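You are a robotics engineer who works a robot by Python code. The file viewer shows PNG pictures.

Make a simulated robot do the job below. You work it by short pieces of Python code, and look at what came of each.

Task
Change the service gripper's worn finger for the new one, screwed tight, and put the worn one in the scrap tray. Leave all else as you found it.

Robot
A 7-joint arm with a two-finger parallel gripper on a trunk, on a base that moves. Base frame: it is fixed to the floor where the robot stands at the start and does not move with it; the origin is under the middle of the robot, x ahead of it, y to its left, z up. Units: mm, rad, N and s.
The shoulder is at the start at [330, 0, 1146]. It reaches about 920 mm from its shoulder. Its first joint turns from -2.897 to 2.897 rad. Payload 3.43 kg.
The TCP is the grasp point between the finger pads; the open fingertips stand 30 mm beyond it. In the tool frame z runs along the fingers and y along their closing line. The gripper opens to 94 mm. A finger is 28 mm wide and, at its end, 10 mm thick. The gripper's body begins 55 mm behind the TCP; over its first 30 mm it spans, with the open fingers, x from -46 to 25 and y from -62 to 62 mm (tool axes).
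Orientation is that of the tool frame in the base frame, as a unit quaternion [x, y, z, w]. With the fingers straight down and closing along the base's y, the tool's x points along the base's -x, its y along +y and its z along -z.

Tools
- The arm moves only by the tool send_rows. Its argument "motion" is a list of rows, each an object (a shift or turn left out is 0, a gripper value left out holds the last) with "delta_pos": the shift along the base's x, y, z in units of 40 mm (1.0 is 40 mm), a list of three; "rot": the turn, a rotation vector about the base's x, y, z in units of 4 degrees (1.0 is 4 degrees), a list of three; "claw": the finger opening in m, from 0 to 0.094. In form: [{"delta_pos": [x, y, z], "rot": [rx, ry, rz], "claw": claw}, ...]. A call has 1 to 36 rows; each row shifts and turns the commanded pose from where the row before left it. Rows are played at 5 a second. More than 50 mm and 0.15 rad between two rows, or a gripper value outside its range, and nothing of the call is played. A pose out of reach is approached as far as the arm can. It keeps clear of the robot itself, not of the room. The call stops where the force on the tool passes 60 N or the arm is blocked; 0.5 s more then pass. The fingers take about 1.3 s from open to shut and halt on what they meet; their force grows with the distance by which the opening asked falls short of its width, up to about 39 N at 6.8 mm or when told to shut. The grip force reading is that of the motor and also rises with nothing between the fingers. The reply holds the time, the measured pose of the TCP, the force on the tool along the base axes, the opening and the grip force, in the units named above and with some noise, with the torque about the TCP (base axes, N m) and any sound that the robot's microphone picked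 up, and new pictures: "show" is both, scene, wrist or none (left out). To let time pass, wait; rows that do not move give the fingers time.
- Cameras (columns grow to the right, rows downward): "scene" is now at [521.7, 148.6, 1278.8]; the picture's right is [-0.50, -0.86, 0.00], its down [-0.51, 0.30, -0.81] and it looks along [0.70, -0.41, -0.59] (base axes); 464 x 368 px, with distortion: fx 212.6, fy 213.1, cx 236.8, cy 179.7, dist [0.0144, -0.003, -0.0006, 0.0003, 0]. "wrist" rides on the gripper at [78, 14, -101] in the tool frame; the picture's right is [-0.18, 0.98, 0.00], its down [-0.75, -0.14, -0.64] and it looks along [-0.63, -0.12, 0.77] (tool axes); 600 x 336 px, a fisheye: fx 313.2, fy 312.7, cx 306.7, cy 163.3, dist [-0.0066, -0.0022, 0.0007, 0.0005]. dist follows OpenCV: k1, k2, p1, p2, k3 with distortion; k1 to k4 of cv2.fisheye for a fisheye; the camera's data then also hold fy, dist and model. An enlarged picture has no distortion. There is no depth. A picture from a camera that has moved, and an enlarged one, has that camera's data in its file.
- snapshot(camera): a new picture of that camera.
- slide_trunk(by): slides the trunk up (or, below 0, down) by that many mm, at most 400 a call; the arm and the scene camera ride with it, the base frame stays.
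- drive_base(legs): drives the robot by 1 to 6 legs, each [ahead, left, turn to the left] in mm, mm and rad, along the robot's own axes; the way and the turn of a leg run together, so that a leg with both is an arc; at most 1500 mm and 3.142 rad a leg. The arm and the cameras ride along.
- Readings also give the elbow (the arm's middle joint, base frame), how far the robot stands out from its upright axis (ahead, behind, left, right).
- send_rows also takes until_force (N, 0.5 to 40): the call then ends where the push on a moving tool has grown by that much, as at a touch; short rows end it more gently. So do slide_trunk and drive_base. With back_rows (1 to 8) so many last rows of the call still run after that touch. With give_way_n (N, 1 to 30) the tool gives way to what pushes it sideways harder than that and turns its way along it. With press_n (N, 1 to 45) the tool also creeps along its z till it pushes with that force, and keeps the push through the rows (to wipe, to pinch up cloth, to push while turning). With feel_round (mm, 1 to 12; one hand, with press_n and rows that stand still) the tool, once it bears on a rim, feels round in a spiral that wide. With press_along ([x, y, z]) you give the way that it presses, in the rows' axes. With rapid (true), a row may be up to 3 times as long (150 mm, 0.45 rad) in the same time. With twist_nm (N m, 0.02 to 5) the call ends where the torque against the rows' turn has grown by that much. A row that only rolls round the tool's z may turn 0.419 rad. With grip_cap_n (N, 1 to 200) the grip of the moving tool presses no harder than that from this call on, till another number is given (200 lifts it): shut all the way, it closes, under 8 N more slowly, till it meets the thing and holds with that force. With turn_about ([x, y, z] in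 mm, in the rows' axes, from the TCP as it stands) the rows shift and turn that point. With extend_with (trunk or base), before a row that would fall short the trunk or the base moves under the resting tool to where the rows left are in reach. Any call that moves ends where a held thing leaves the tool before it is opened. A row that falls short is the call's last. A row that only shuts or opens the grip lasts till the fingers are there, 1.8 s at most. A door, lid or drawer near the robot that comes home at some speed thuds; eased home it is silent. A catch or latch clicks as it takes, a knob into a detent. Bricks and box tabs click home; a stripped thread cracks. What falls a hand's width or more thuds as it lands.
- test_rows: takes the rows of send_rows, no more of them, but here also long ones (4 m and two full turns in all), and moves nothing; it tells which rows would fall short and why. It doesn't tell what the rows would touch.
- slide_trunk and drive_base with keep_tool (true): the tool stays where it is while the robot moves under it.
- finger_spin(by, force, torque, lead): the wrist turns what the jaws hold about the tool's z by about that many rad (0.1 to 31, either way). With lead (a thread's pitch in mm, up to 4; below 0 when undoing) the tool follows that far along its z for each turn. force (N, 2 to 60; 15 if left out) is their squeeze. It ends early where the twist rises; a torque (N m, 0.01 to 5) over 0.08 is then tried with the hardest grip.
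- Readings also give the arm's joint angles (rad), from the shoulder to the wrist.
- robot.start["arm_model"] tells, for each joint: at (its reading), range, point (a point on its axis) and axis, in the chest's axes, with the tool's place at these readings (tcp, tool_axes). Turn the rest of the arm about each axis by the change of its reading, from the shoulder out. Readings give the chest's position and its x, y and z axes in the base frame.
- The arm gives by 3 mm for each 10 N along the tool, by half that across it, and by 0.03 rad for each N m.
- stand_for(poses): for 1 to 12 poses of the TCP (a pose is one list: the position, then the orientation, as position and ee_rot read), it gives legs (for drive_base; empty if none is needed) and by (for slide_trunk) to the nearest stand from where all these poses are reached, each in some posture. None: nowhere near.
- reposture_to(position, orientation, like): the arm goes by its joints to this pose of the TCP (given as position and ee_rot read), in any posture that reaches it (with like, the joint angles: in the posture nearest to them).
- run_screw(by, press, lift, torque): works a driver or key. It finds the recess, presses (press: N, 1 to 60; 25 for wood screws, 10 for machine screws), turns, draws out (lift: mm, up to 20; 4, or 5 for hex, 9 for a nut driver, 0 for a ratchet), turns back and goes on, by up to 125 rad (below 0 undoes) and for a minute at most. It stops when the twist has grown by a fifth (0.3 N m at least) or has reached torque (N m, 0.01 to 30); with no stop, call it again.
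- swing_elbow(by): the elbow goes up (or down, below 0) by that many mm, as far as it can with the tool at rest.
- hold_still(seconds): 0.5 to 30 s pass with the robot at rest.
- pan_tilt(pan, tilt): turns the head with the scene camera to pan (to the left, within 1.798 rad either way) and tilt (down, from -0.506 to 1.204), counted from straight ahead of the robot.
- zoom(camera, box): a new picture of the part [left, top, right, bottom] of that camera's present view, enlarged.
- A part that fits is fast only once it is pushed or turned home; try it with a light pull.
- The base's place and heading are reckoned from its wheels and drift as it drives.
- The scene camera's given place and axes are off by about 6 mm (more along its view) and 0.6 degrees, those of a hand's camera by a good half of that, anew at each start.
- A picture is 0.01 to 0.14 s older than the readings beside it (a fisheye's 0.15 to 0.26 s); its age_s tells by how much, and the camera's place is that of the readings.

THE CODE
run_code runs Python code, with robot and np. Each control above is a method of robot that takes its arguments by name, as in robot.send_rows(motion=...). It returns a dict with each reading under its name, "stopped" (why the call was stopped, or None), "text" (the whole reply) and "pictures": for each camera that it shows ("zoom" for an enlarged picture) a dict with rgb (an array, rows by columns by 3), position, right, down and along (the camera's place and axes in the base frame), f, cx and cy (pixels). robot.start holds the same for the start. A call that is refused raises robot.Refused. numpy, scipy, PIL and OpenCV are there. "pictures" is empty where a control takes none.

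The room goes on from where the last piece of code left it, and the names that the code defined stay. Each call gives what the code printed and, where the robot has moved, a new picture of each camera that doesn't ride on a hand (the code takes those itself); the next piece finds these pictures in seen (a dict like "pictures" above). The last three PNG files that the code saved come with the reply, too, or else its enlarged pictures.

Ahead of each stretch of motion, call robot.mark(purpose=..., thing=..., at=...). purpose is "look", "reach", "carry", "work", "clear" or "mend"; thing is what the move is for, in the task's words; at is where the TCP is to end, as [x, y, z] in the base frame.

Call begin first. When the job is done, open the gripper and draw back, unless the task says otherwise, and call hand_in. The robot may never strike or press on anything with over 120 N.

Request:
begin()

```text
The code runs in /workdir/runs/start0.
clock: 0.0
position: [441.7, -271.4, 1042.9]
ee_rot: [0.0, 1.0, 0.0, -0.001]
ft_force: [0.4, 0.4, 0.5]
ft_torque: [0.0, 0.01, -0.02]
width: 94.2
gripper_force: 0.0
joint angles: [0.182, 1.44, 1.15, 2.251, -1.738, -1.981, -2.442]
elbow: [687.5, -100.2, 1113.7]
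trunk travel left (down, up): [-341.0, 269.0]
robot x, y, heading: [-2.2, 1.0, -0.003]
stands out: [766.0, 450.0, 290.0, 376.0]
chest position: [329.6, -0.4, 1145.2]
chest axes: [[1.0, 0.0, -0.0002], [0.0, 1.0, 0.0], [0.0002, 0.0, 1.0]]
head pan, tilt: [-0.527, 0.634]
at 0 s; pictures: scene
```

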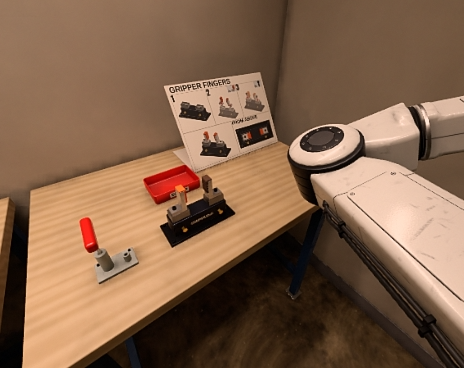

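```python
from PIL import Image
import json
print(robot.start.keys())
print(robot.start['arm_model'])
def sv(p,name,scale=1):
    im=Image.fromarray(p['rgb'])
    if scale!=1: im=im.resize((int(im.width*scale),int(im.height*scale)),Image.LANCZOS)
    im.save(name)
z1=robot.zoom(camera='scene',box=[160,65,285,175])['pictures']['zoom']
z2=robot.zoom(camera='scene',box=[140,160,245,250])['pictures']['zoom']
z3=robot.zoom(camera='scene',box=[65,205,155,290])['pictures']['zoom']
for i,z in enumerate([z1,z2,z3]):
    print({k:(v if k!='rgb' else v.shape) for k,v in z.items()})
    sv(z,f'z{i}.png')
```

```text
dict_keys(['stopped', 'text', 'clock', 'position', 'ee_rot', 'ft_force', 'ft_torque', 'width', 'gripper_force', 'joint angles', 'elbow', 'trunk travel left (down, up)', 'robot x, y, heading', 'stands out', 'chest position', 'chest axes', 'head pan, tilt', 'pictures', 'arm_model'])
{'at': [0.18169, 1.43902, 1.14947, 2.25217, -1.73905, -1.98008, -2.44102], 'range': [[-2.86234, 2.86234], [-1.15192, 2.16421], [-2.56563, 2.56563], [0.03491, 2.56563], [-2.86234, 2.86234], [-2.00713, 2.00713], [-3.00197, 3.00197]], 'point': [[-0.2, 0.0, 100.3], [-0.2, 0.0, 0.3], [108.3, -19.9, -14.3], [357.3, -100.4, -33.2], [309.3, -189.4, 14.4], [110.7, -272.4, 103.4], [110.7, -272.4, 33.4]], 'axis': [[0.0002, 0.0, -1.0], [-0.1807, -0.9835, 0.0], [0.9751, -0.1791, -0.1312], [-0.1916, -0.3807, -0.9046], [-0.7012, -0.5918, 0.3975], [-0.6449, 0.7642, 0.0001], [0.0004, 0.0004, -1.0]], 'slides': [False, False, False, False, False, False, False], 'tcp': [110.8, -272.3, -101.6], 'tool_axes': [[-1.0, -0.0003, -0.0004], [-0.0003, 1.0, 0.0004], [0.0004, 0.0004, -1.0]]}
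{'position': array([ 521.7,  148.6, 1278.8]), 'right': array([-5.031e-01, -8.642e-01,  1.000e-04]), 'down': array([-0.5117,  0.2979, -0.8058]), 'along': array([ 0.6964, -0.4055, -0.5921]), 'f': 727.8, 'cx': 280.7, 'cy': 389.6, 'age_s': 0.091, 'rgb': (374, 464, 3)}
{'position': array([ 521.7,  148.6, 1278.8]), 'right': array([-5.031e-01, -8.642e-01,  1.000e-04]), 'down': array([-0.5117,  0.2979, -0.8058]), 'along': array([ 0.6964, -0.4055, -0.5921]), 'f': 885.9, 'cx': 415.9, 'cy': 81.7, 'age_s': 0.091, 'rgb': (374, 464, 3)}
{'position': array([ 521.7,  148.6, 1278.8]), 'right': array([-5.031e-01, -8.642e-01,  1.000e-04]), 'down': array([-0.5117,  0.2979, -0.8058]), 'along': array([ 0.6964, -0.4055, -0.5921]), 'f': 940.5, 'cx': 789.3, 'cy': -111.1, 'age_s': 0.091, 'rgb': (374, 464, 3)}
at 0 s; pictures: z0.png, z1.png, z2.png
```

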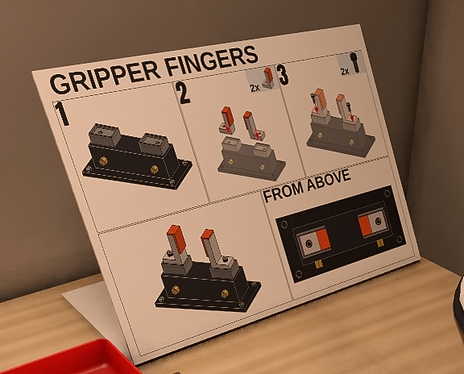

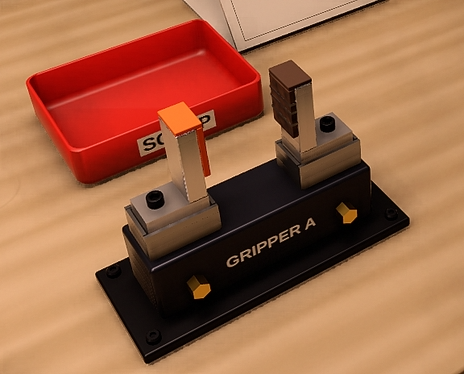

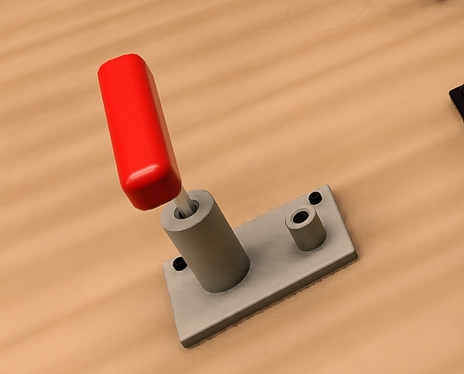

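```python
def zm(box,name,cam='scene',scale=2):
    z=robot.zoom(camera=cam,box=box)['pictures']['zoom']
    sv(z,name,scale); return z
a=zm([205,75,275,130],'z0.png')
b=zm([225,112,280,156],'z1.png')
w=robot.snapshot(camera='wrist')['pictures']['wrist']
print({k:(v if k!='rgb' else v.shape) for k,v in w.items()})
sv(w,'z2.png',1.5)
```

```text
{'position': array([ 364.3, -258.5, 1144.2]), 'right': array([1.832e-01, 9.831e-01, 1.000e-04]), 'down': array([ 0.7538, -0.1405,  0.6418]), 'along': array([ 0.6311, -0.1175, -0.7669]), 'f': 313.2, 'cx': 306.7, 'cy': 163.3, 'fy': 312.7, 'dist': array([-0.0066, -0.0022,  0.0007,  0.0005]), 'model': 'fisheye', 'age_s': 0.211, 'rgb': (336, 600, 3)}
at 0 s; pictures: z0.png, z1.png, z2.png
```

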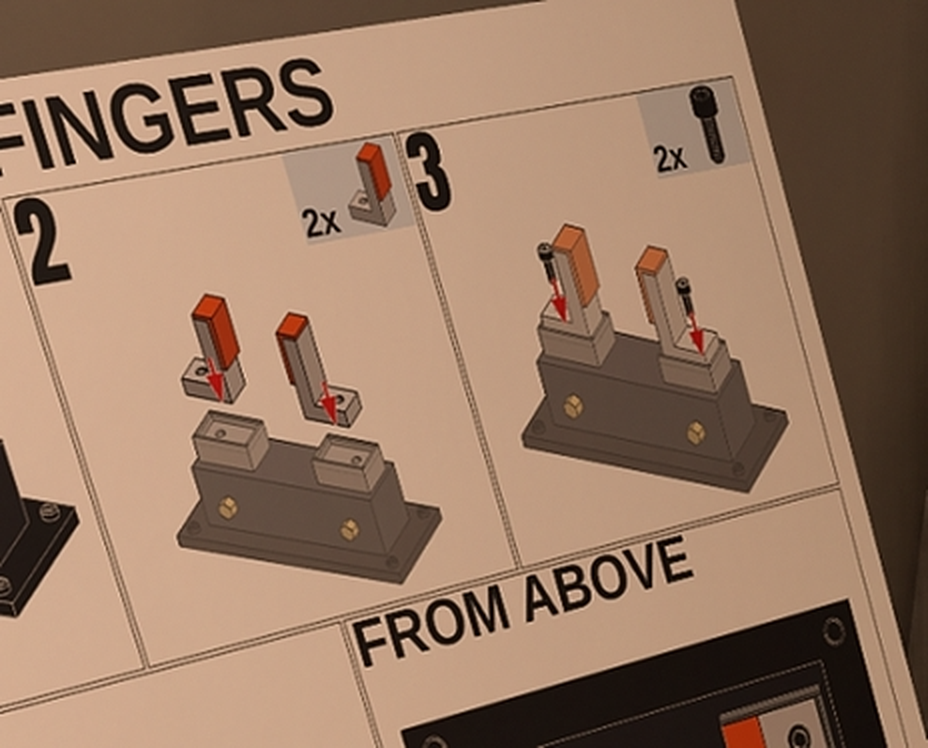

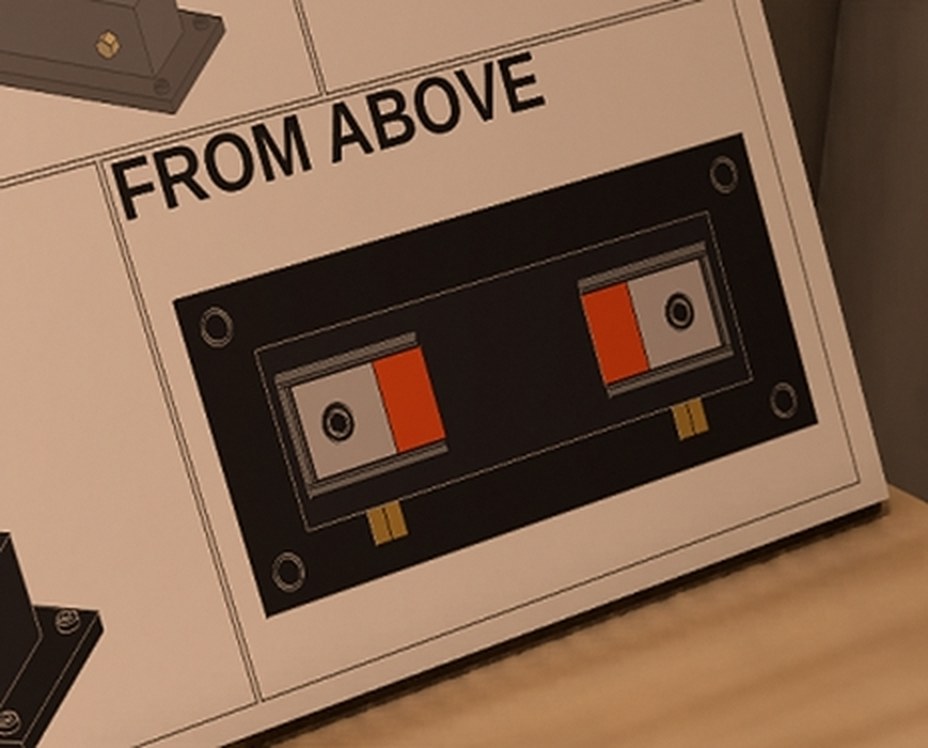

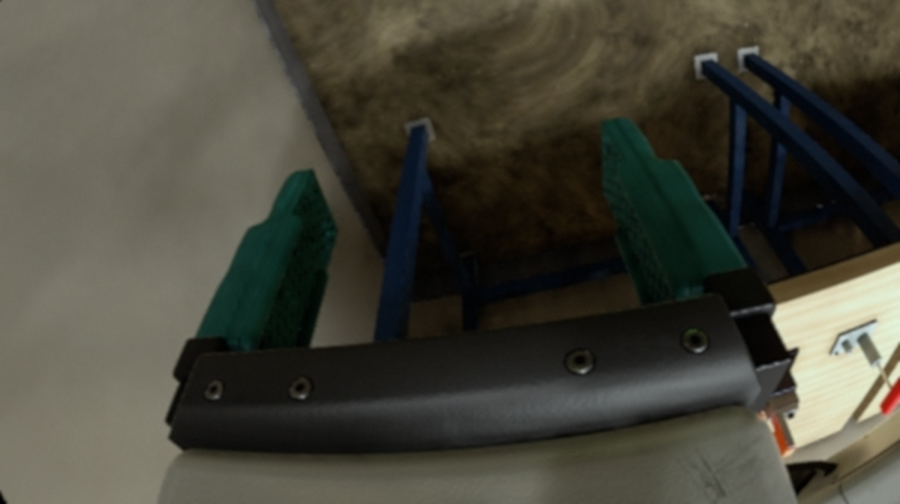

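```python
a=zm([230,130,340,240],'z0.png')
b=zm([0,150,200,368],'z1.png')
s=robot.snapshot(camera='scene')['pictures']['scene']
sv(s,'z2.png',2)
print({k:(v if k!='rgb' else v.shape) for k,v in s.items()})
```

```text
{'position': array([ 521.7,  148.6, 1278.8]), 'right': array([-5.031e-01, -8.642e-01,  1.000e-04]), 'down': array([-0.5117,  0.2979, -0.8058]), 'along': array([ 0.6964, -0.4055, -0.5921]), 'f': 212.6, 'cx': 236.8, 'cy': 179.7, 'fy': 213.1, 'dist': array([ 0.0144, -0.003 , -0.0006,  0.0003,  0.    ]), 'model': 'radial', 'age_s': 0.091, 'rgb': (368, 464, 3)}
at 0 s; pictures: z0.png, z1.png, z2.png
```

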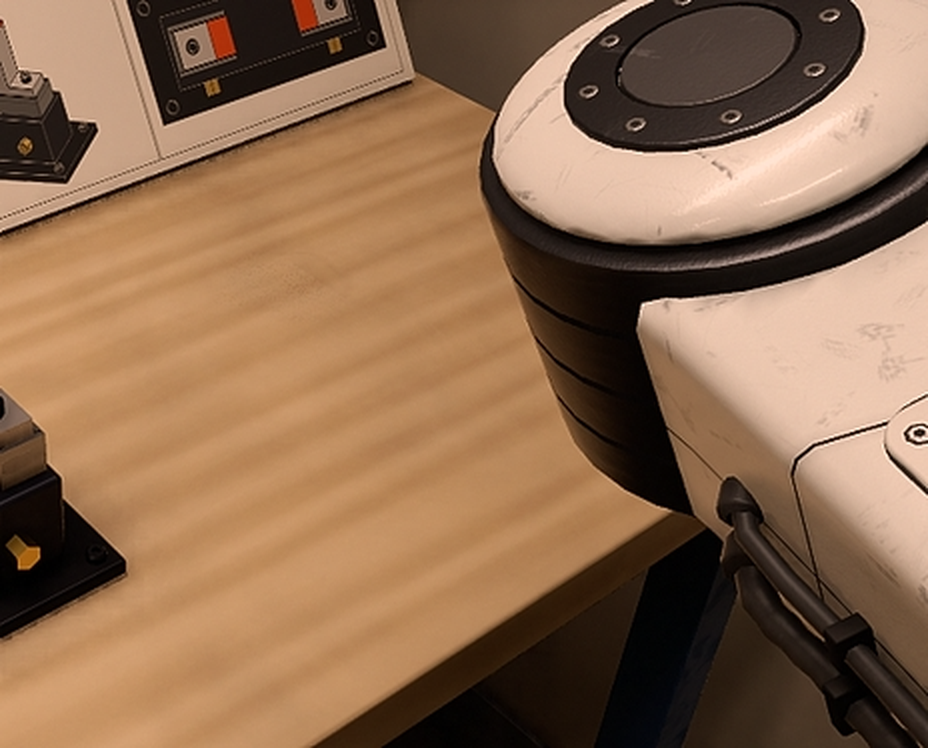

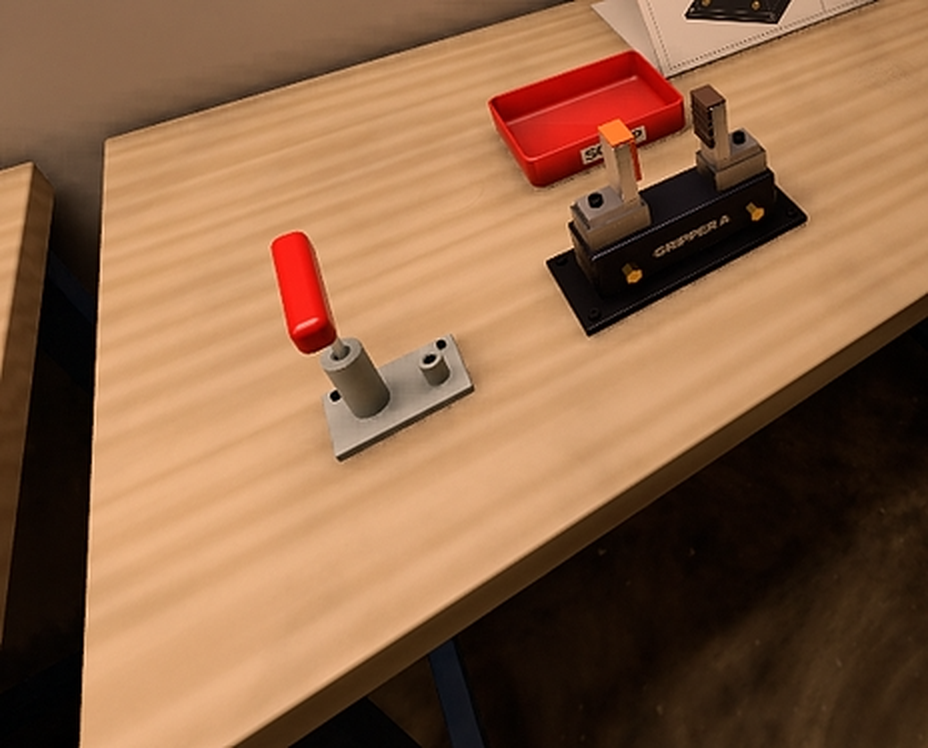

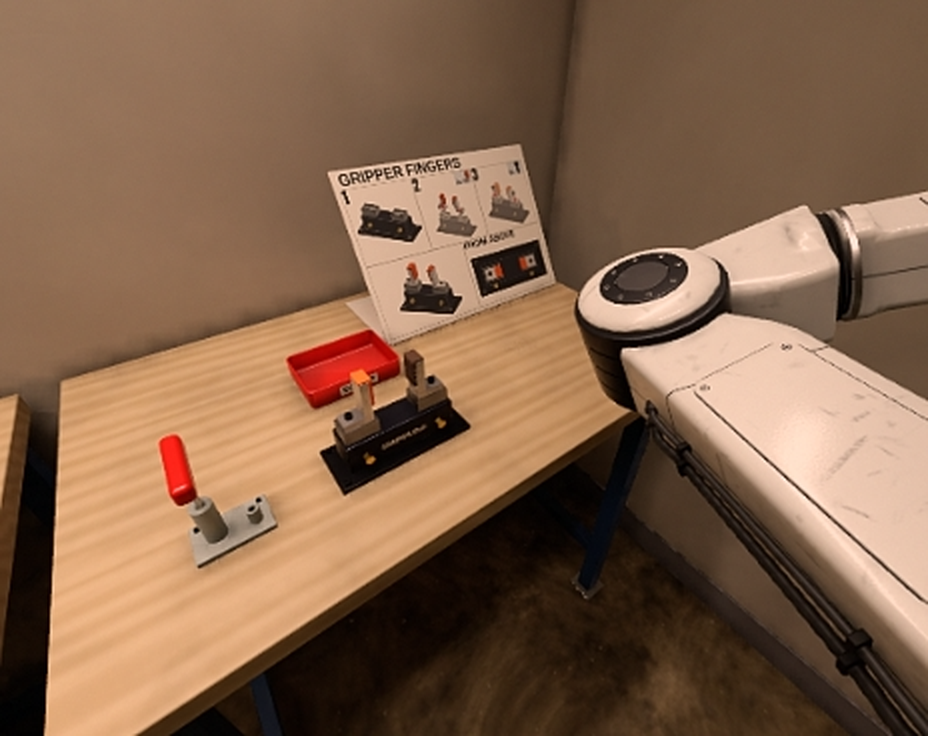

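```python
S0=s; Z0=dict(card=z1,grip=z2,stand=z3)
Z0['gR']=robot.zoom(camera='scene',box=[188,168,238,208])['pictures']['zoom']
Z0['gL']=robot.zoom(camera='scene',box=[156,180,206,220])['pictures']['zoom']
Z0['gall']=robot.zoom(camera='scene',box=[155,170,240,250])['pictures']['zoom']
Z0['st']=robot.zoom(camera='scene',box=[72,213,146,287])['pictures']['zoom']
robot.mark(purpose='look',thing='new finger',at=[441.7,-271.4,1042.9])
r=robot.pan_tilt(pan=0.45,tilt=0.65)
print(r['text'])
S1=r['pictures']['scene']
sv(S1,'z0.png',2)
```

```text
clock: 1.6
position: [441.7, -271.4, 1042.9]
ee_rot: [0.0, 1.0, 0.0, -0.001]
ft_force: [0.2, 0.0, 0.3]
ft_torque: [0.0, -0.01, 0.02]
width: 94.2
gripper_force: 0.0
joint angles: [0.182, 1.44, 1.15, 2.251, -1.738, -1.981, -2.442]
elbow: [687.5, -100.2, 1113.7]
trunk travel left (down, up): [-341.0, 269.0]
robot x, y, heading: [-2.2, 1.0, -0.003]
stands out: [766.0, 450.0, 290.0, 376.0]
chest position: [329.6, -0.4, 1145.2]
chest axes: [[1.0, 0.0, -0.0002], [0.0, 1.0, 0.0], [0.0002, 0.0, 1.0]]
head pan, tilt: [0.449, 0.651]
at 2 s; pictures: scene, z0.png
```

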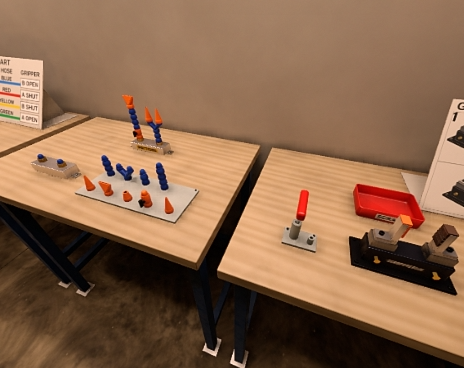

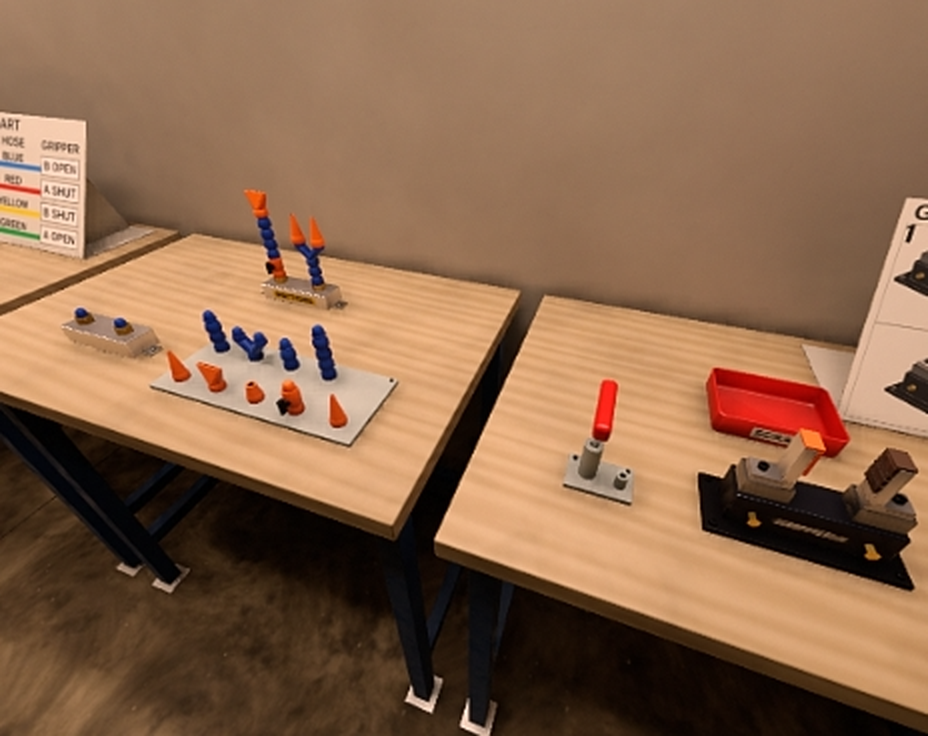

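```python
import cv2
from scipy.spatial.transform import Rotation as Rot
np.set_printoptions(precision=2,suppress=True)
print({k:(v if k!='rgb' else v.shape) for k,v in S1.items()})
def ray(p,u,v):
    f=p['f']; fy=p.get('fy',f)
    K=np.array([[f,0,p['cx']],[0,fy,p['cy']],[0,0,1.]])
    pt=np.array([[[u,v]]],float)
    m=p.get('model')
    if m=='fisheye': x,y=cv2.fisheye.undistortPoints(pt,K,np.array(p['dist'],float))[0,0]
    elif m=='radial': x,y=cv2.undistortPoints(pt,K,np.array(p['dist'],float))[0,0]
    else: x,y=(u-p['cx'])/f,(v-p['cy'])/fy
    d=x*np.array(p['right'])+y*np.array(p['down'])+np.array(p['along'])
    return np.array(p['position'],float),d/np.linalg.norm(d)
def onz(p,u,v,z):
    o,d=ray(p,u,v); return o+d*(z-o[2])/d[2]
def tri(obs):
    A=np.zeros((3,3));b=np.zeros(3);R=[]
    for p,u,v in obs:
        o,d=ray(p,u,v);M=np.eye(3)-np.outer(d,d);A+=M;b+=M@o;R.append((o,M))
    X=np.linalg.solve(A,b)
    return X,[round(float(np.linalg.norm(M@(X-o))),2) for o,M in R]
def proj(p,X):
    X=np.atleast_2d(np.array(X,float))-np.array(p['position'])
    c=np.stack([X@np.array(p['right']),X@np.array(p['down']),X@np.array(p['along'])],1)
    f=p['f']; fy=p.get('fy',f)
    K=np.array([[f,0,p['cx']],[0,fy,p['cy']],[0,0,1.]])
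    m=p.get('model')
    if m=='fisheye': return cv2.fisheye.projectPoints(c[None],np.zeros(3),np.zeros(3),K,np.array(p['dist'],float))[0].reshape(-1,2)
    return cv2.projectPoints(c,np.zeros(3),np.zeros(3),K,np.array(p['dist'],float) if m else None)[0].reshape(-1,2)
Z1={}
Z1['g']=zm([345,208,462,302],'z0.png')
Z1['st']=zm([268,185,342,259],'z1.png')
Z1['gR']=robot.zoom(camera='scene',box=[415,220,464,270])['pictures']['zoom']
sv(Z0['gall'],'z2.png',2)
print(onz(S1,212,347,0),onz(S1,239,358,0),onz(S0,293,293,0))
print(tri([(S0,30.5,190.5),(S1,272,148)]))
print(tri([(S0,99,283),(S1,281.5,242.5)]))
```

```text
{'position': array([ 524.5,  234.6, 1277.2]), 'right': array([ 0.43, -0.9 , -0.  ]), 'down': array([-0.55, -0.26, -0.8 ]), 'along': array([ 0.72,  0.35, -0.61]), 'f': 212.6, 'cx': 236.8, 'cy': 179.7, 'fy': 213.1, 'dist': array([ 0.01, -0.  , -0.  ,  0.  ,  0.  ]), 'model': 'radial', 'age_s': 0.073, 'rgb': (368, 464, 3)}
[775.03 489.66   0.  ] [794.36 353.57   0.  ] [ 889.43 -447.72    0.  ]
(array([1274.68,  436.9 ,  861.13]), [4.01, 4.01])
(array([848.16, 273.72, 861.21]), [2.48, 2.48])
at 2 s; pictures: z0.png, z1.png, z2.png
```

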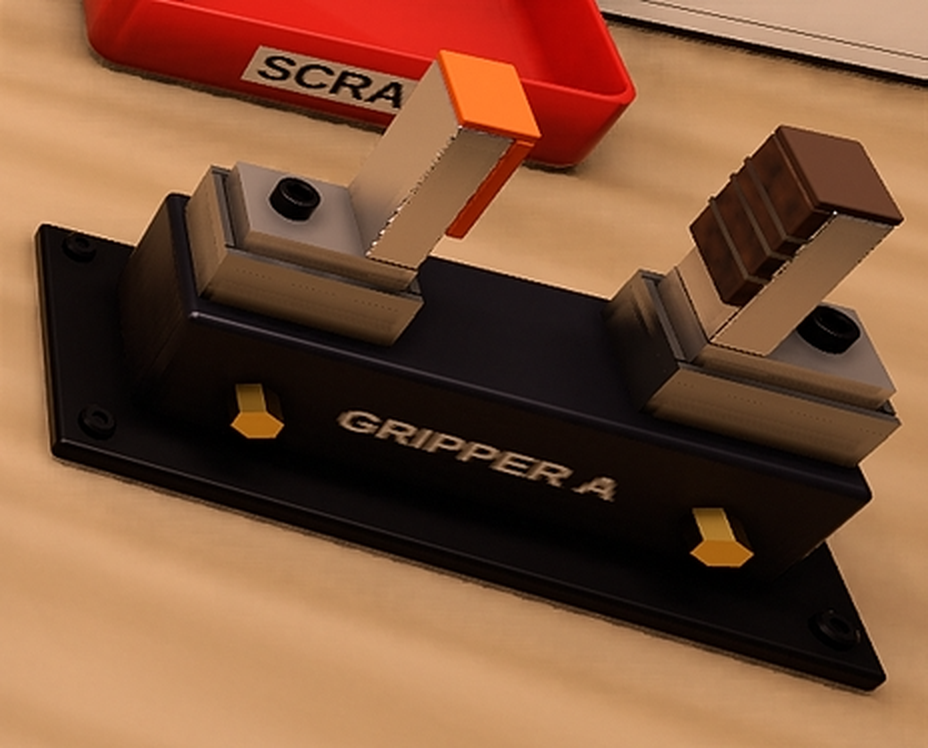

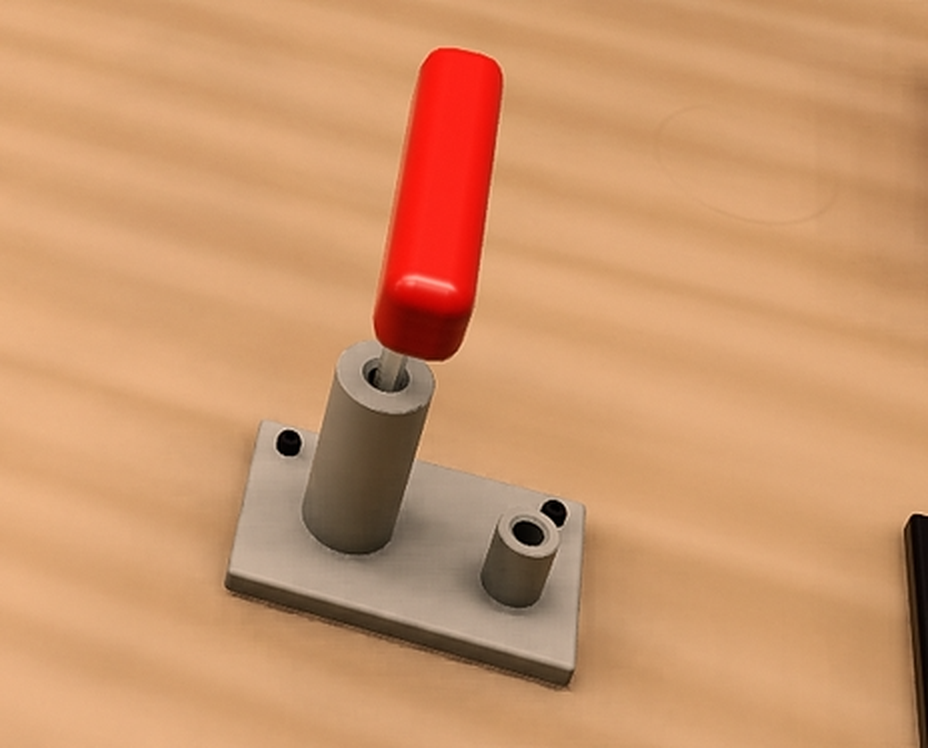

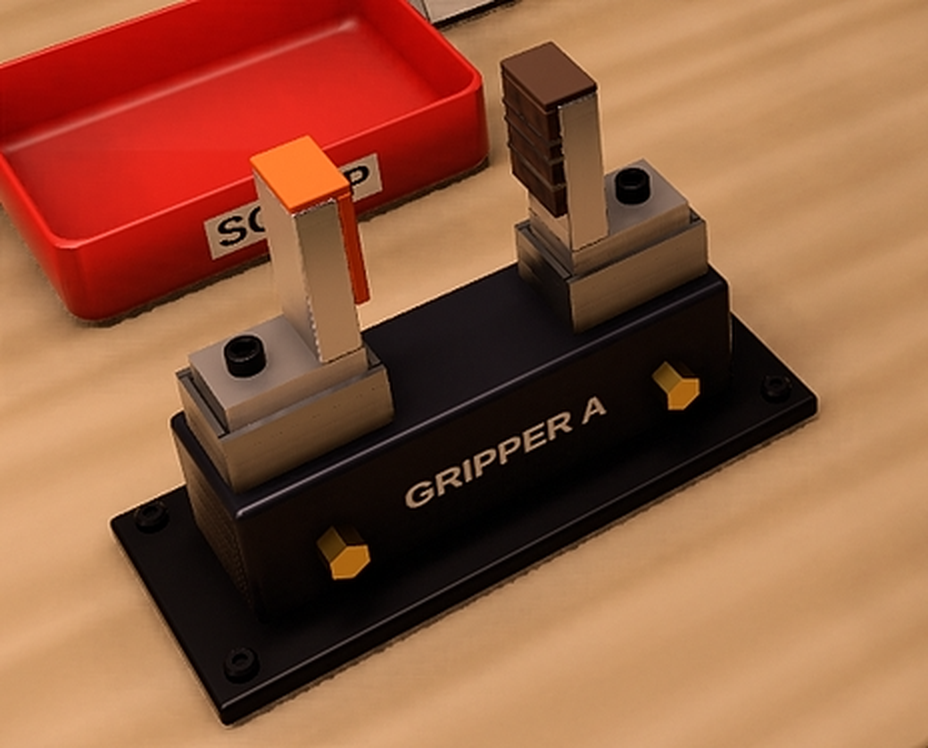

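```python
def h(p,u,v,s=2): return (p,(u+0.5)/s-0.5,(v+0.5)/s-0.5)
G={'sL':((243,349),(296,191)),'sR':((632,179),(833,323)),
'oBL':((251,157),(440,51)),'oBR':((308,135),(512,65)),'oFR':((349,187),(541,137)),'oFL':((291,210),(459,123)),
'bBL':((501,62),(779,126)),'bBR':((551,42),(859,141)),'bFR':((597,85),(903,219)),'bFL':((548,107),(815,205)),
'pBL':((110,523),(39,225)),'pFL':((224,716),(55,445)),'pFR':((818,400),(885,680)),
'hL':((349,561),(256,424)),'hR':((683,392),(721,553))}
for k,(a,b) in G.items(): print(k,*tri([h(Z0['gall'],*a),h(Z1['g'],*b)]))
sv(Z0['st'],'z0.png',2)
for uv in [(30.5,190.5),(276,141),(318,206),(85,367),(23,367),(297,150)]: print(uv,onz(S0,*uv,860))
for uv in [(217,271),(272,148),(463,358)]: print(uv,onz(S1,*uv,860))
```

```text
sL [901.03  94.21 936.84] [2.07, 2.07]
sR [912.44 -16.81 936.83] [2.55, 2.55]
oBL [911.16  80.76 984.1 ] [2.4, 2.4]
oBR [912.77  66.31 984.25] [2.22, 2.22]
oFR [887.44  64.7  985.8 ] [1.78, 1.78]
oFL [890.18  78.16 981.76] [2.4, 2.4]
bBL [918.6   14.03 983.29] [2.4, 2.4]
bBR [919.75  -0.27 983.99] [2.22, 2.22]
bFR [897.94  -3.09 983.19] [2.1, 2.1]
bFL [899.93   9.6  979.28] [2.52, 2.52]
pBL [934.56 133.74 863.13] [2.36, 2.36]
pFL [862.23 124.71 858.35] [1.99, 1.99]
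pFR [881.5  -57.06 859.49] [2.35, 2.35]
hL [870.43  85.57 884.32] [2.34, 2.34]
hR [882.6  -14.71 882.5 ] [2.73, 2.73]
(30.5, 190.5) [1285.04  439.7   860.  ]
(276, 141) [1175.83 -432.36  860.  ]
(318, 206) [ 789.24 -274.26  860.  ]
(85, 367) [718.27 298.8  860.  ]
(23, 367) [765.45 378.94 860.  ]
(297, 150) [1067.32 -454.45  860.  ]
(217, 271) [719.84 374.32 860.  ]
(272, 148) [1268.53  436.16  860.  ]
(463, 358) [762.9  -34.62 860.  ]
at 2 s; pictures: z0.png
```

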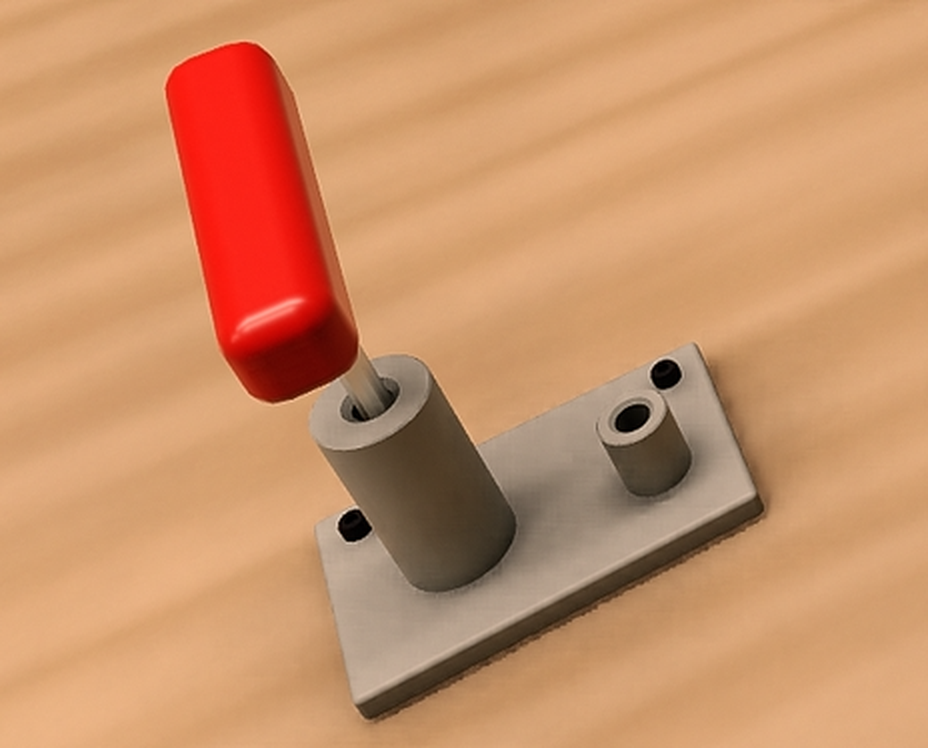

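```python
K_={'post':((369,401),(386,375)),'rest':((632,417),(528,532)),'kBL':((314,524),(260,421)),'kFL':((358,705),(226,572)),'kFR':((759,493),(574,669)),'kBR':((696,343),(586,505)),
'hfar':((205,57),(463,57)),'hnear':((272,318),(427,288))}
for k,(a,b) in K_.items(): print(k,*tri([h(Z0['st'],*a),h(Z1['st'],*b)]))
AM=robot.start['arm_model']
def fk(q,chest=np.array([329.6,-0.4,1145.2])):
    R=np.eye(3);t=np.zeros(3);pts=[]
    for i in range(7):
        a=np.array(AM['axis'][i]);p=np.array(AM['point'][i])
        pts.append(R@p+t+chest)
        Ri=Rot.from_rotvec(a/np.linalg.norm(a)*(q[i]-AM['at'][i])).as_matrix()
        t=R@(p-Ri@p)+t; R=R@Ri
    return R@np.array(AM['tcp'])+t+chest, R@np.array(AM['tool_axes']).T, np.array(pts)
R0=np.diag([-1.,1,-1])
def Rdown(yaw_deg): return Rot.from_euler('z',yaw_deg,degrees=True).as_matrix()@R0
def quat(R): return [float(x) for x in Rot.from_matrix(R).as_quat()]
poses=[[870,255,960]+quat(Rdown(6)),[870,255,1100]+quat(Rdown(6)),[912,-17,1100]+quat(Rdown(6)),[912,-17,960]+quat(Rdown(6)),[1060,10,920]+quat(Rdown(6)),[900,-350,920]+quat(Rdown(6))]
print(robot.stand_for(poses=poses)['text'])
print(robot.stand_for(poses=poses[:4])['text'])
print(robot.test_rows(motion=[{'delta_pos':[(870-441.7)/40,(255+271.4)/40,(1100-1043)/40],'rot':[0,0,1.5]}])['text'])
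print([onz(S0,u,v,885) for u,v in [(144,180),(186,164),(200,177),(155,197)]])
```

```text
post [870.19 252.41 918.68] [1.74, 1.74]
rest [871.05 215.13 884.81] [1.96, 1.96]
kBL [894.17 279.49 865.01] [2.31, 2.31]
kFL [849.64 274.78 861.33] [1.81, 1.81]
kFR [857.17 198.13 862.8 ] [1.99, 1.99]
kBR [902.02 203.28 865.16] [1.88, 1.88]
hfar [900.85 254.71 985.71] [2.09, 2.09]
hnear [835.43 247.33 980.79] [1.68, 1.68]
legs: [[150.0, 0.0, 0.0]]
by: 0.0
legs: [[75.0, 0.0, 0.0]]
by: 0.0
would fall short: row 1 (row 1: the arm would meet the robot's body; short by 385.0 mm and 0.052 rad; another posture of the arm reaches the last pose; with extend_with the robot looks for a place from which the rows are in reach)
[array([1128.78,  129.58,  885.  ]), array([1152.99,  -14.79,  885.  ]), array([1056.26,  -27.16,  885.  ]), array([1029.67,  119.02,  885.  ])]
at 2 s; pictures: scene
```

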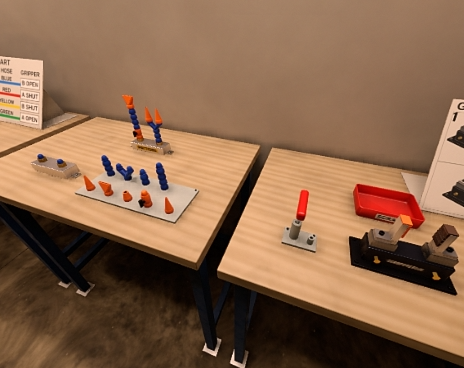

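```python
from scipy.optimize import least_squares
RG=np.array(AM['range'])
def ik(pos,R,q3,chest,q0):
    def res(x):
        q=np.insert(x,2,q3);p,Rr,_=fk(q,chest)
        return np.r_[(p-pos)/100,Rot.from_matrix(Rr@R.T).as_rotvec()]
    lo=np.delete(RG[:,0],2);hi=np.delete(RG[:,1],2)
    lo=lo.copy();hi=hi.copy();lo[-1]=-7;hi[-1]=7
    s=least_squares(res,np.clip(np.delete(q0,2),lo+1e-3,hi-1e-3),bounds=(lo,hi))
    q=np.insert(s.x,2,q3); q[6]=(q[6]+np.pi)%(2*np.pi)-np.pi
    return q,np.linalg.norm(s.fun)
for ch in [np.array([480,0,1145.2]),np.array([480,0,1225.2])]:
  print(ch)
  for nm,pos,yaw in [('key',[870,252,975],6),('keyup',[870,252,1100],6),('scr',[912,-17,1050],6),('scr96',[912,-17,960],96),('rest',[871,215,915],96),('tray',[1085,50,920],96),('new',[920,-350,920],96)]:
    for q3 in [-1.4,-1.9]:
        q,e=ik(np.array(pos),Rdown(yaw),q3,ch,np.array([0.3,1.5,q3,1.5,1.5,-1.5,0]))
        print(nm,q,round(e,3),fk(q,ch)[2][3])
```

```text
[ 480.     0.  1145.2]
key [ 0.33  1.47 -1.4   2.13  1.58 -1.77  1.69] 0.0 [ 841.5   -85.3  1115.32]
key [ 0.25  2.15 -1.9   2.12  1.96 -1.03  1.55] 0.0 [ 796.38  -45.11 1337.21]
keyup [ 0.37  1.98 -1.4   2.02  2.01 -1.54  1.58] 0.0 [ 808.15  -86.31 1299.6 ]
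keyup [ 0.01  2.16 -1.9   1.52  2.49 -1.7   1.21] 0.537 [ 794.48   31.48 1342.97]
scr [ 1.03  1.84 -1.4   2.19  1.89 -1.55  1.08] 0.0 [ 695.94 -285.02 1250.65]
scr [ 0.71  2.16 -1.9   1.79  2.41 -1.49  0.68] 0.484 [ 740.54 -178.97 1342.96]
scr96 [ 0.99  1.4  -1.4   2.25  1.54 -1.81 -0.44] 0.0 [ 711.5  -286.23 1087.22]
scr96 [ 0.91  2.14 -1.9   2.24  1.88 -0.99 -0.54] 0.0 [ 702.76 -230.24 1335.99]
rest [ 0.42  1.19 -1.4   2.2   1.35 -1.92  0.03] 0.0 [ 811.92 -107.53 1014.57]
rest [ 0.37  1.93 -1.9   2.2   1.69 -1.1   0.07] 0.0 [ 820.52  -93.75 1264.38]
tray [ 0.54  1.38 -1.4   1.52  1.37 -1.73 -0.73] 0.0 [ 812.34 -155.73 1080.85]
tray [ 0.5   1.79 -1.9   1.52  1.82 -1.26 -0.74] 0.0 [ 816.06 -144.98 1215.67]
new [ 1.39  1.34 -1.4   1.74  1.37 -1.77 -1.37] 0.0 [ 580.68 -350.06 1066.23]
new [ 1.35  1.84 -1.9   1.74  1.8  -1.21 -1.38] 0.0 [ 592.9  -344.45 1232.47]
[ 480.     0.  1225.2]
key [ 0.32  1.13 -1.4   2.12  1.27 -1.93  1.6 ] 0.0 [ 813.32  -70.86 1074.66]
key [ 0.28  1.83 -1.9   2.13  1.63 -1.16  1.69] 0.0 [ 836.95  -65.31 1310.29]
keyup [ 0.34  1.66 -1.4   2.11  1.74 -1.67  1.68] 0.0 [ 839.5   -89.03 1266.71]
keyup [ 0.15  2.16 -1.9   1.9   2.22 -1.27  1.37] 0.246 [ 795.85  -11.48 1422.97]
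scr [ 0.99  1.45 -1.4   2.25  1.58 -1.78  1.14] 0.0 [ 712.   -288.97 1185.67]
scr [ 0.9   2.16 -1.9   2.22  1.93 -1.    1.  ] 0.042 [ 703.12 -223.94 1422.96]
scr96 [ 0.98  1.02 -1.4   2.22  1.2  -2.01 -0.57] 0.016 [ 686.9 -244.9 1035.4]
scr96 [ 0.95  1.78 -1.9   2.24  1.53 -1.19 -0.41] 0.0 [ 722.06 -276.02 1289.75]
rest [ 0.43  0.87 -1.4   2.13  1.03 -2.01 -0.17] 0.039 [756.94 -86.35 991.51]
rest [ 0.41  1.58 -1.9   2.15  1.39 -1.29  0.1 ] 0.0 [ 834.79 -113.66 1216.68]
tray [ 0.52  1.21 -1.4   1.46  1.19 -1.69 -0.79] 0.0 [ 800.64 -141.95 1099.3 ]
tray [ 0.5   1.61 -1.9   1.48  1.64 -1.25 -0.72] 0.0 [ 822.08 -147.82 1227.22]
new [ 1.38  1.13 -1.4   1.68  1.15 -1.77 -1.45] 0.0 [ 580.78 -325.41 1074.13]
new [ 1.36  1.62 -1.9   1.7   1.58 -1.24 -1.34] 0.0 [ 592.59 -355.3  1232.1 ]
at 2 s; pictures: none, as the robot has not moved
```

```python
ch=np.array([329.6,-0.4,1145.2])
tgt=np.array([740,250,1100.])
q,e=ik(tgt,Rdown(6),-1.45,ch,np.array([0.3,1.9,-1.45,2,1.9,-1.5,1.6]));print(q,e,fk(q,ch)[2][3])
robot.mark(purpose='reach',thing='hex key',at=tgt.tolist())
try:
    r=robot.reposture_to(position=tgt.tolist(),orientation=quat(Rdown(6)),like=[float(x) for x in q])
    print(r['text'])
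except robot.Refused as ex: print('refused',ex)
```

```text
[ 0.36  2.01 -1.45  1.96  2.02 -1.51  1.51] 3.162848719192236e-10 [ 654.46  -83.1  1308.32]
refused it found no way there; nothing moved
at 2 s; pictures: scene
```

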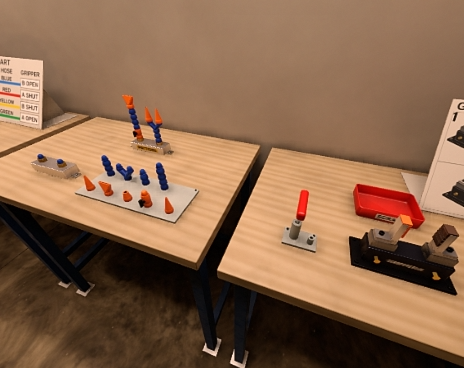

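```python
q0=np.array(robot.start['joint angles'])
def jpath(qa,qb,ch,pr=True):
    pa=fk(qa,ch)[0];pb=fk(qb,ch)[0];dm=0
    for s in np.linspace(0,1,9):
        p,R,P=fk(qa+(qb-qa)*s,ch)
        t=np.clip((p-pa)@(pb-pa)/((pb-pa)@(pb-pa)),0,1);d=np.linalg.norm(p-pa-t*(pb-pa));dm=max(d,dm)
        if pr: print(round(s,2),p.round(),R[:,2],P[3].round(),round(d))
    return dm
jpath(q0,q,ch)
qb,e=ik(np.array([870,100,1080.]),Rdown(6),-1.2,ch,q);print(qb,e);jpath(q0,qb,ch)
for P in [[900,-250,1060],[900,-100,1070],[850,-100,1070],[800,0,1070],[900,0,1070],[900,100,1070]]:
    d=(np.array(P)-np.array(robot.start['position']))/40
    print(P,robot.test_rows(motion=[{'delta_pos':d.tolist(),'rot':[0,0,1.5]}])['text'])
```

```text
0.0 [ 441. -273. 1044.] [ 0.  0. -1.] [ 687. -101. 1112.] 0
0.12 [ 501. -375. 1161.] [ 0.27 -0.6  -0.76] [ 688. -103. 1149.] 167
0.25 [ 569. -386. 1352.] [ 0.55 -0.81 -0.19] [ 686. -101. 1183.] 353
0.38 [ 632. -274. 1535.] [ 0.76 -0.57  0.32] [ 683.  -97. 1213.] 508
0.5 [ 688.  -72. 1624.] [ 0.89 -0.05  0.46] [ 678.  -92. 1240.] 562
0.62 [ 735.  138. 1580.] [0.9  0.39 0.17] [ 673.  -86. 1262.] 490
0.75 [ 768.  274. 1431.] [ 0.78  0.51 -0.37] [ 667.  -83. 1280.] 333
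0.88 [ 771.  302. 1248.] [ 0.47  0.3  -0.83] [ 661.  -81. 1295.] 160
1.0 [ 740.  250. 1100.] [ 0. -0. -1.] [ 654.  -83. 1308.] 0
[ 0.52  1.59 -1.2   1.72  1.65 -1.93  1.12] 2.0506607242566218e-11
0.0 [ 441. -273. 1044.] [ 0.  0. -1.] [ 687. -101. 1112.] 0
0.12 [ 499. -369. 1134.] [ 0.22 -0.5  -0.84] [ 685. -110. 1128.] 144
0.25 [ 578. -401. 1272.] [ 0.48 -0.74 -0.47] [ 683. -117. 1142.] 294
0.38 [ 673. -349. 1405.] [ 0.73 -0.67 -0.14] [ 682. -123. 1154.] 410
0.5 [ 772. -230. 1478.] [ 0.92 -0.38 -0.03] [ 680. -127. 1162.] 455
0.62 [ 857.  -87. 1461.] [ 0.98 -0.07 -0.2 ] [ 678. -131. 1167.] 411
0.75 [ 909.   31. 1362.] [ 0.84  0.11 -0.54] [ 676. -137. 1169.] 293
0.88 [ 913.   94. 1219.] [ 0.49  0.11 -0.87] [ 673. -144. 1168.] 146
1.0 [ 870.  100. 1080.] [ 0. -0. -1.] [ 669. -153. 1165.] 0
[900, -250, 1060] every row is in reach
[900, -100, 1070] every row is in reach
[850, -100, 1070] every row is in reach
[800, 0, 1070] every row is in reach
[900, 0, 1070] every row is in reach
[900, 100, 1070] would fall short: row 1 (row 1: the arm would meet the robot's body; short by 160.0 mm and 0.035 rad; another posture of the arm reaches the last pose; with extend_with the robot looks for a place from which the rows are in reach)
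at 2 s; pictures: scene
```

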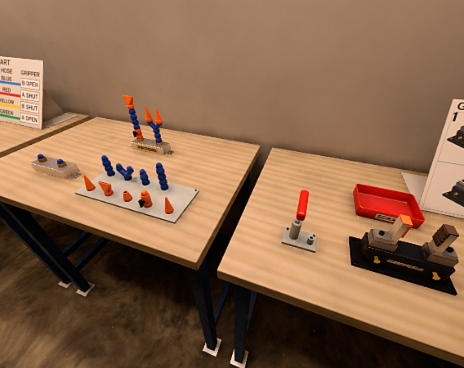

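```python
for P in [[900,-100,1070],[950,-150,1060],[980,-100,1060],[990,-50,1060]]:
    qa,e=ik(np.array(P,float),Rdown(6),1.15,ch,np.array([0,1.5,1.15,1.2,-1.5,-1.8,-1.5]))
    for B in [[870,250,1090],[920,250,1070],[960,100,1060]]:
        for q3 in [-0.9,-1.3]:
            qb,e2=ik(np.array(B,float),Rdown(6),q3,ch,q)
            print(P,B,qa,round(e,2),qb,round(e2,2),round(jpath(qa,qb,ch,False)))
```

```text
[900, -100, 1070] [870, 250, 1090] [-0.42  1.57  1.15  1.16 -1.39 -1.95 -0.8 ] 0.0 [ 0.15  1.37 -0.9   1.6   1.38 -2.01  1.22] 0.23 253
[900, -100, 1070] [870, 250, 1090] [-0.42  1.57  1.15  1.16 -1.39 -1.95 -0.8 ] 0.0 [ 0.19  1.69 -1.3   1.49  1.67 -1.85  1.23] 0.0 353
[900, -100, 1070] [920, 250, 1070] [-0.42  1.57  1.15  1.16 -1.39 -1.95 -0.8 ] 0.0 [ 0.05  1.39 -0.9   1.33  1.22 -2.01  1.02] 0.16 229
[900, -100, 1070] [920, 250, 1070] [-0.42  1.57  1.15  1.16 -1.39 -1.95 -0.8 ] 0.0 [ 0.1   1.65 -1.3   1.25  1.56 -1.85  1.06] 0.0 315
[900, -100, 1070] [960, 100, 1060] [-0.42  1.57  1.15  1.16 -1.39 -1.95 -0.8 ] 0.0 [ 0.3   1.37 -0.9   1.36  1.21 -2.01  0.78] 0.16 223
[900, -100, 1070] [960, 100, 1060] [-0.42  1.57  1.15  1.16 -1.39 -1.95 -0.8 ] 0.0 [ 0.35  1.63 -1.3   1.28  1.55 -1.85  0.83] 0.0 314
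[950, -150, 1060] [870, 250, 1090] [-0.21  1.6   1.15  0.81 -1.29 -1.89 -0.67] 0.0 [ 0.15  1.37 -0.9   1.6   1.38 -2.01  1.22] 0.23 232
[950, -150, 1060] [870, 250, 1090] [-0.21  1.6   1.15  0.81 -1.29 -1.89 -0.67] 0.0 [ 0.19  1.69 -1.3   1.49  1.67 -1.85  1.23] 0.0 326
[950, -150, 1060] [920, 250, 1070] [-0.21  1.6   1.15  0.81 -1.29 -1.89 -0.67] 0.0 [ 0.05  1.39 -0.9   1.33  1.22 -2.01  1.02] 0.16 201
[950, -150, 1060] [920, 250, 1070] [-0.21  1.6   1.15  0.81 -1.29 -1.89 -0.67] 0.0 [ 0.1   1.65 -1.3   1.25  1.56 -1.85  1.06] 0.0 283
[950, -150, 1060] [960, 100, 1060] [-0.21  1.6   1.15  0.81 -1.29 -1.89 -0.67] 0.0 [ 0.3   1.37 -0.9   1.36  1.21 -2.01  0.78] 0.16 192
[950, -150, 1060] [960, 100, 1060] [-0.21  1.6   1.15  0.81 -1.29 -1.89 -0.67] 0.0 [ 0.35  1.63 -1.3   1.28  1.55 -1.85  0.83] 0.0 279
[980, -100, 1060] [870, 250, 1090] [-0.23  1.62  1.15  0.65 -1.26 -1.87 -0.5 ] 0.0 [ 0.15  1.37 -0.9   1.6   1.38 -2.01  1.22] 0.23 217
[980, -100, 1060] [870, 250, 1090] [-0.23  1.62  1.15  0.65 -1.26 -1.87 -0.5 ] 0.0 [ 0.19  1.69 -1.3   1.49  1.67 -1.85  1.23] 0.0 311
[980, -100, 1060] [920, 250, 1070] [-0.23  1.62  1.15  0.65 -1.26 -1.87 -0.5 ] 0.0 [ 0.05  1.39 -0.9   1.33  1.22 -2.01  1.02] 0.16 184
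[980, -100, 1060] [920, 250, 1070] [-0.23  1.62  1.15  0.65 -1.26 -1.87 -0.5 ] 0.0 [ 0.1   1.65 -1.3   1.25  1.56 -1.85  1.06] 0.0 264
[980, -100, 1060] [960, 100, 1060] [-0.23  1.62  1.15  0.65 -1.26 -1.87 -0.5 ] 0.0 [ 0.3   1.37 -0.9   1.36  1.21 -2.01  0.78] 0.16 174
[980, -100, 1060] [960, 100, 1060] [-0.23  1.62  1.15  0.65 -1.26 -1.87 -0.5 ] 0.0 [ 0.35  1.63 -1.3   1.28  1.55 -1.85  0.83] 0.0 262
[990, -50, 1060] [870, 250, 1090] [-0.29  1.63  1.15  0.62 -1.25 -1.86 -0.4 ] 0.0 [ 0.15  1.37 -0.9   1.6   1.38 -2.01  1.22] 0.23 212
[990, -50, 1060] [870, 250, 1090] [-0.29  1.63  1.15  0.62 -1.25 -1.86 -0.4 ] 0.0 [ 0.19  1.69 -1.3   1.49  1.67 -1.85  1.23] 0.0 308
[990, -50, 1060] [920, 250, 1070] [-0.29  1.63  1.15  0.62 -1.25 -1.86 -0.4 ] 0.0 [ 0.05  1.39 -0.9   1.33  1.22 -2.01  1.02] 0.16 178
[990, -50, 1060] [920, 250, 1070] [-0.29  1.63  1.15  0.62 -1.25 -1.86 -0.4 ] 0.0 [ 0.1   1.65 -1.3   1.25  1.56 -1.85  1.06] 0.0 259
[990, -50, 1060] [960, 100, 1060] [-0.29  1.63  1.15  0.62 -1.25 -1.86 -0.4 ] 0.0 [ 0.3   1.37 -0.9   1.36  1.21 -2.01  0.78] 0.16 168
[990, -50, 1060] [960, 100, 1060] [-0.29  1.63  1.15  0.62 -1.25 -1.86 -0.4 ] 0.0 [ 0.35  1.63 -1.3   1.28  1.55 -1.85  0.83] 0.0 257
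at 2 s; pictures: none, as the robot has not moved
```

```python
from scipy.optimize import minimize
def path(qa,qb,ch,n=9): return np.array([fk(qa+(qb-qa)*s,ch)[0] for s in np.linspace(0,1,n)])
def cost(qm):
    P=np.vstack([path(q0,qm,ch),path(qm,q,ch)])
    L=np.linalg.norm(np.diff(P,axis=0),axis=1).sum()
    pen=np.sum(np.clip(1075-P[4:,2],0,None)**2)*0.1
    return L+pen+0.5*(jpath(q0,qm,ch,False)+jpath(qm,q,ch,False))+10*np.sum((qm-(q0+q)/2)**2)
b=[(lo+0.04,hi-0.04) for lo,hi in RG]
s_=minimize(cost,np.array([0.25,1.2,0,1.4,0,-1.95,-0.3]),bounds=b,method='L-BFGS-B',options=dict(maxiter=40))
qm=s_.x;print(qm,s_.fun)
jpath(q0,qm,ch);jpath(qm,q,ch)
```

```text
[ 0.18  0.34 -0.99  2.53 -1.42 -1.97 -0.48] 1155.0463520196322
0.0 [ 441. -273. 1044.] [ 0.  0. -1.] [ 687. -101. 1112.] 0
0.12 [ 440. -286. 1085.] [-0.13 -0.27 -0.95] [ 682.  -95. 1070.] 43
0.25 [ 456. -286. 1124.] [-0.22 -0.52 -0.83] [ 673.  -85. 1027.] 83
0.38 [ 488. -271. 1155.] [-0.24 -0.73 -0.64] [657. -73. 984.] 114
0.5 [ 529. -242. 1171.] [-0.16 -0.88 -0.45] [635. -59. 941.] 131
0.62 [ 573. -200. 1170.] [-0.   -0.96 -0.27] [606. -44. 899.] 129
0.75 [ 611. -145. 1151.] [ 0.22 -0.96 -0.15] [569. -27. 861.] 106
0.88 [ 635.  -80. 1117.] [ 0.46 -0.88 -0.1 ] [525. -11. 829.] 62
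1.0 [ 639.   -9. 1074.] [ 0.68 -0.72 -0.14] [475.   5. 802.] 0
0.0 [ 639.   -9. 1074.] [ 0.68 -0.72 -0.14] [475.   5. 802.] 0
0.12 [ 729.   59. 1111.] [ 0.9  -0.42 -0.1 ] [541. -10. 838.] 65
0.25 [ 789.  141. 1139.] [ 0.99 -0.09 -0.12] [597. -27. 887.] 97
0.38 [ 820.  218. 1146.] [ 0.96  0.17 -0.24] [642. -44. 947.] 98
0.5 [ 831.  273. 1133.] [ 0.84  0.31 -0.44] [ 673.  -59. 1014.] 99
0.62 [ 826.  298. 1110.] [ 0.68  0.32 -0.66] [ 691.  -72. 1087.] 99
0.75 [ 810.  294. 1090.] [ 0.48  0.22 -0.85] [ 693.  -81. 1163.] 83
0.88 [ 781.  272. 1085.] [ 0.25  0.09 -0.96] [ 681.  -85. 1238.] 49
1.0 [ 740.  250. 1100.] [ 0. -0. -1.] [ 654.  -83. 1308.] 0
at 2 s; pictures: none, as the robot has not moved
```

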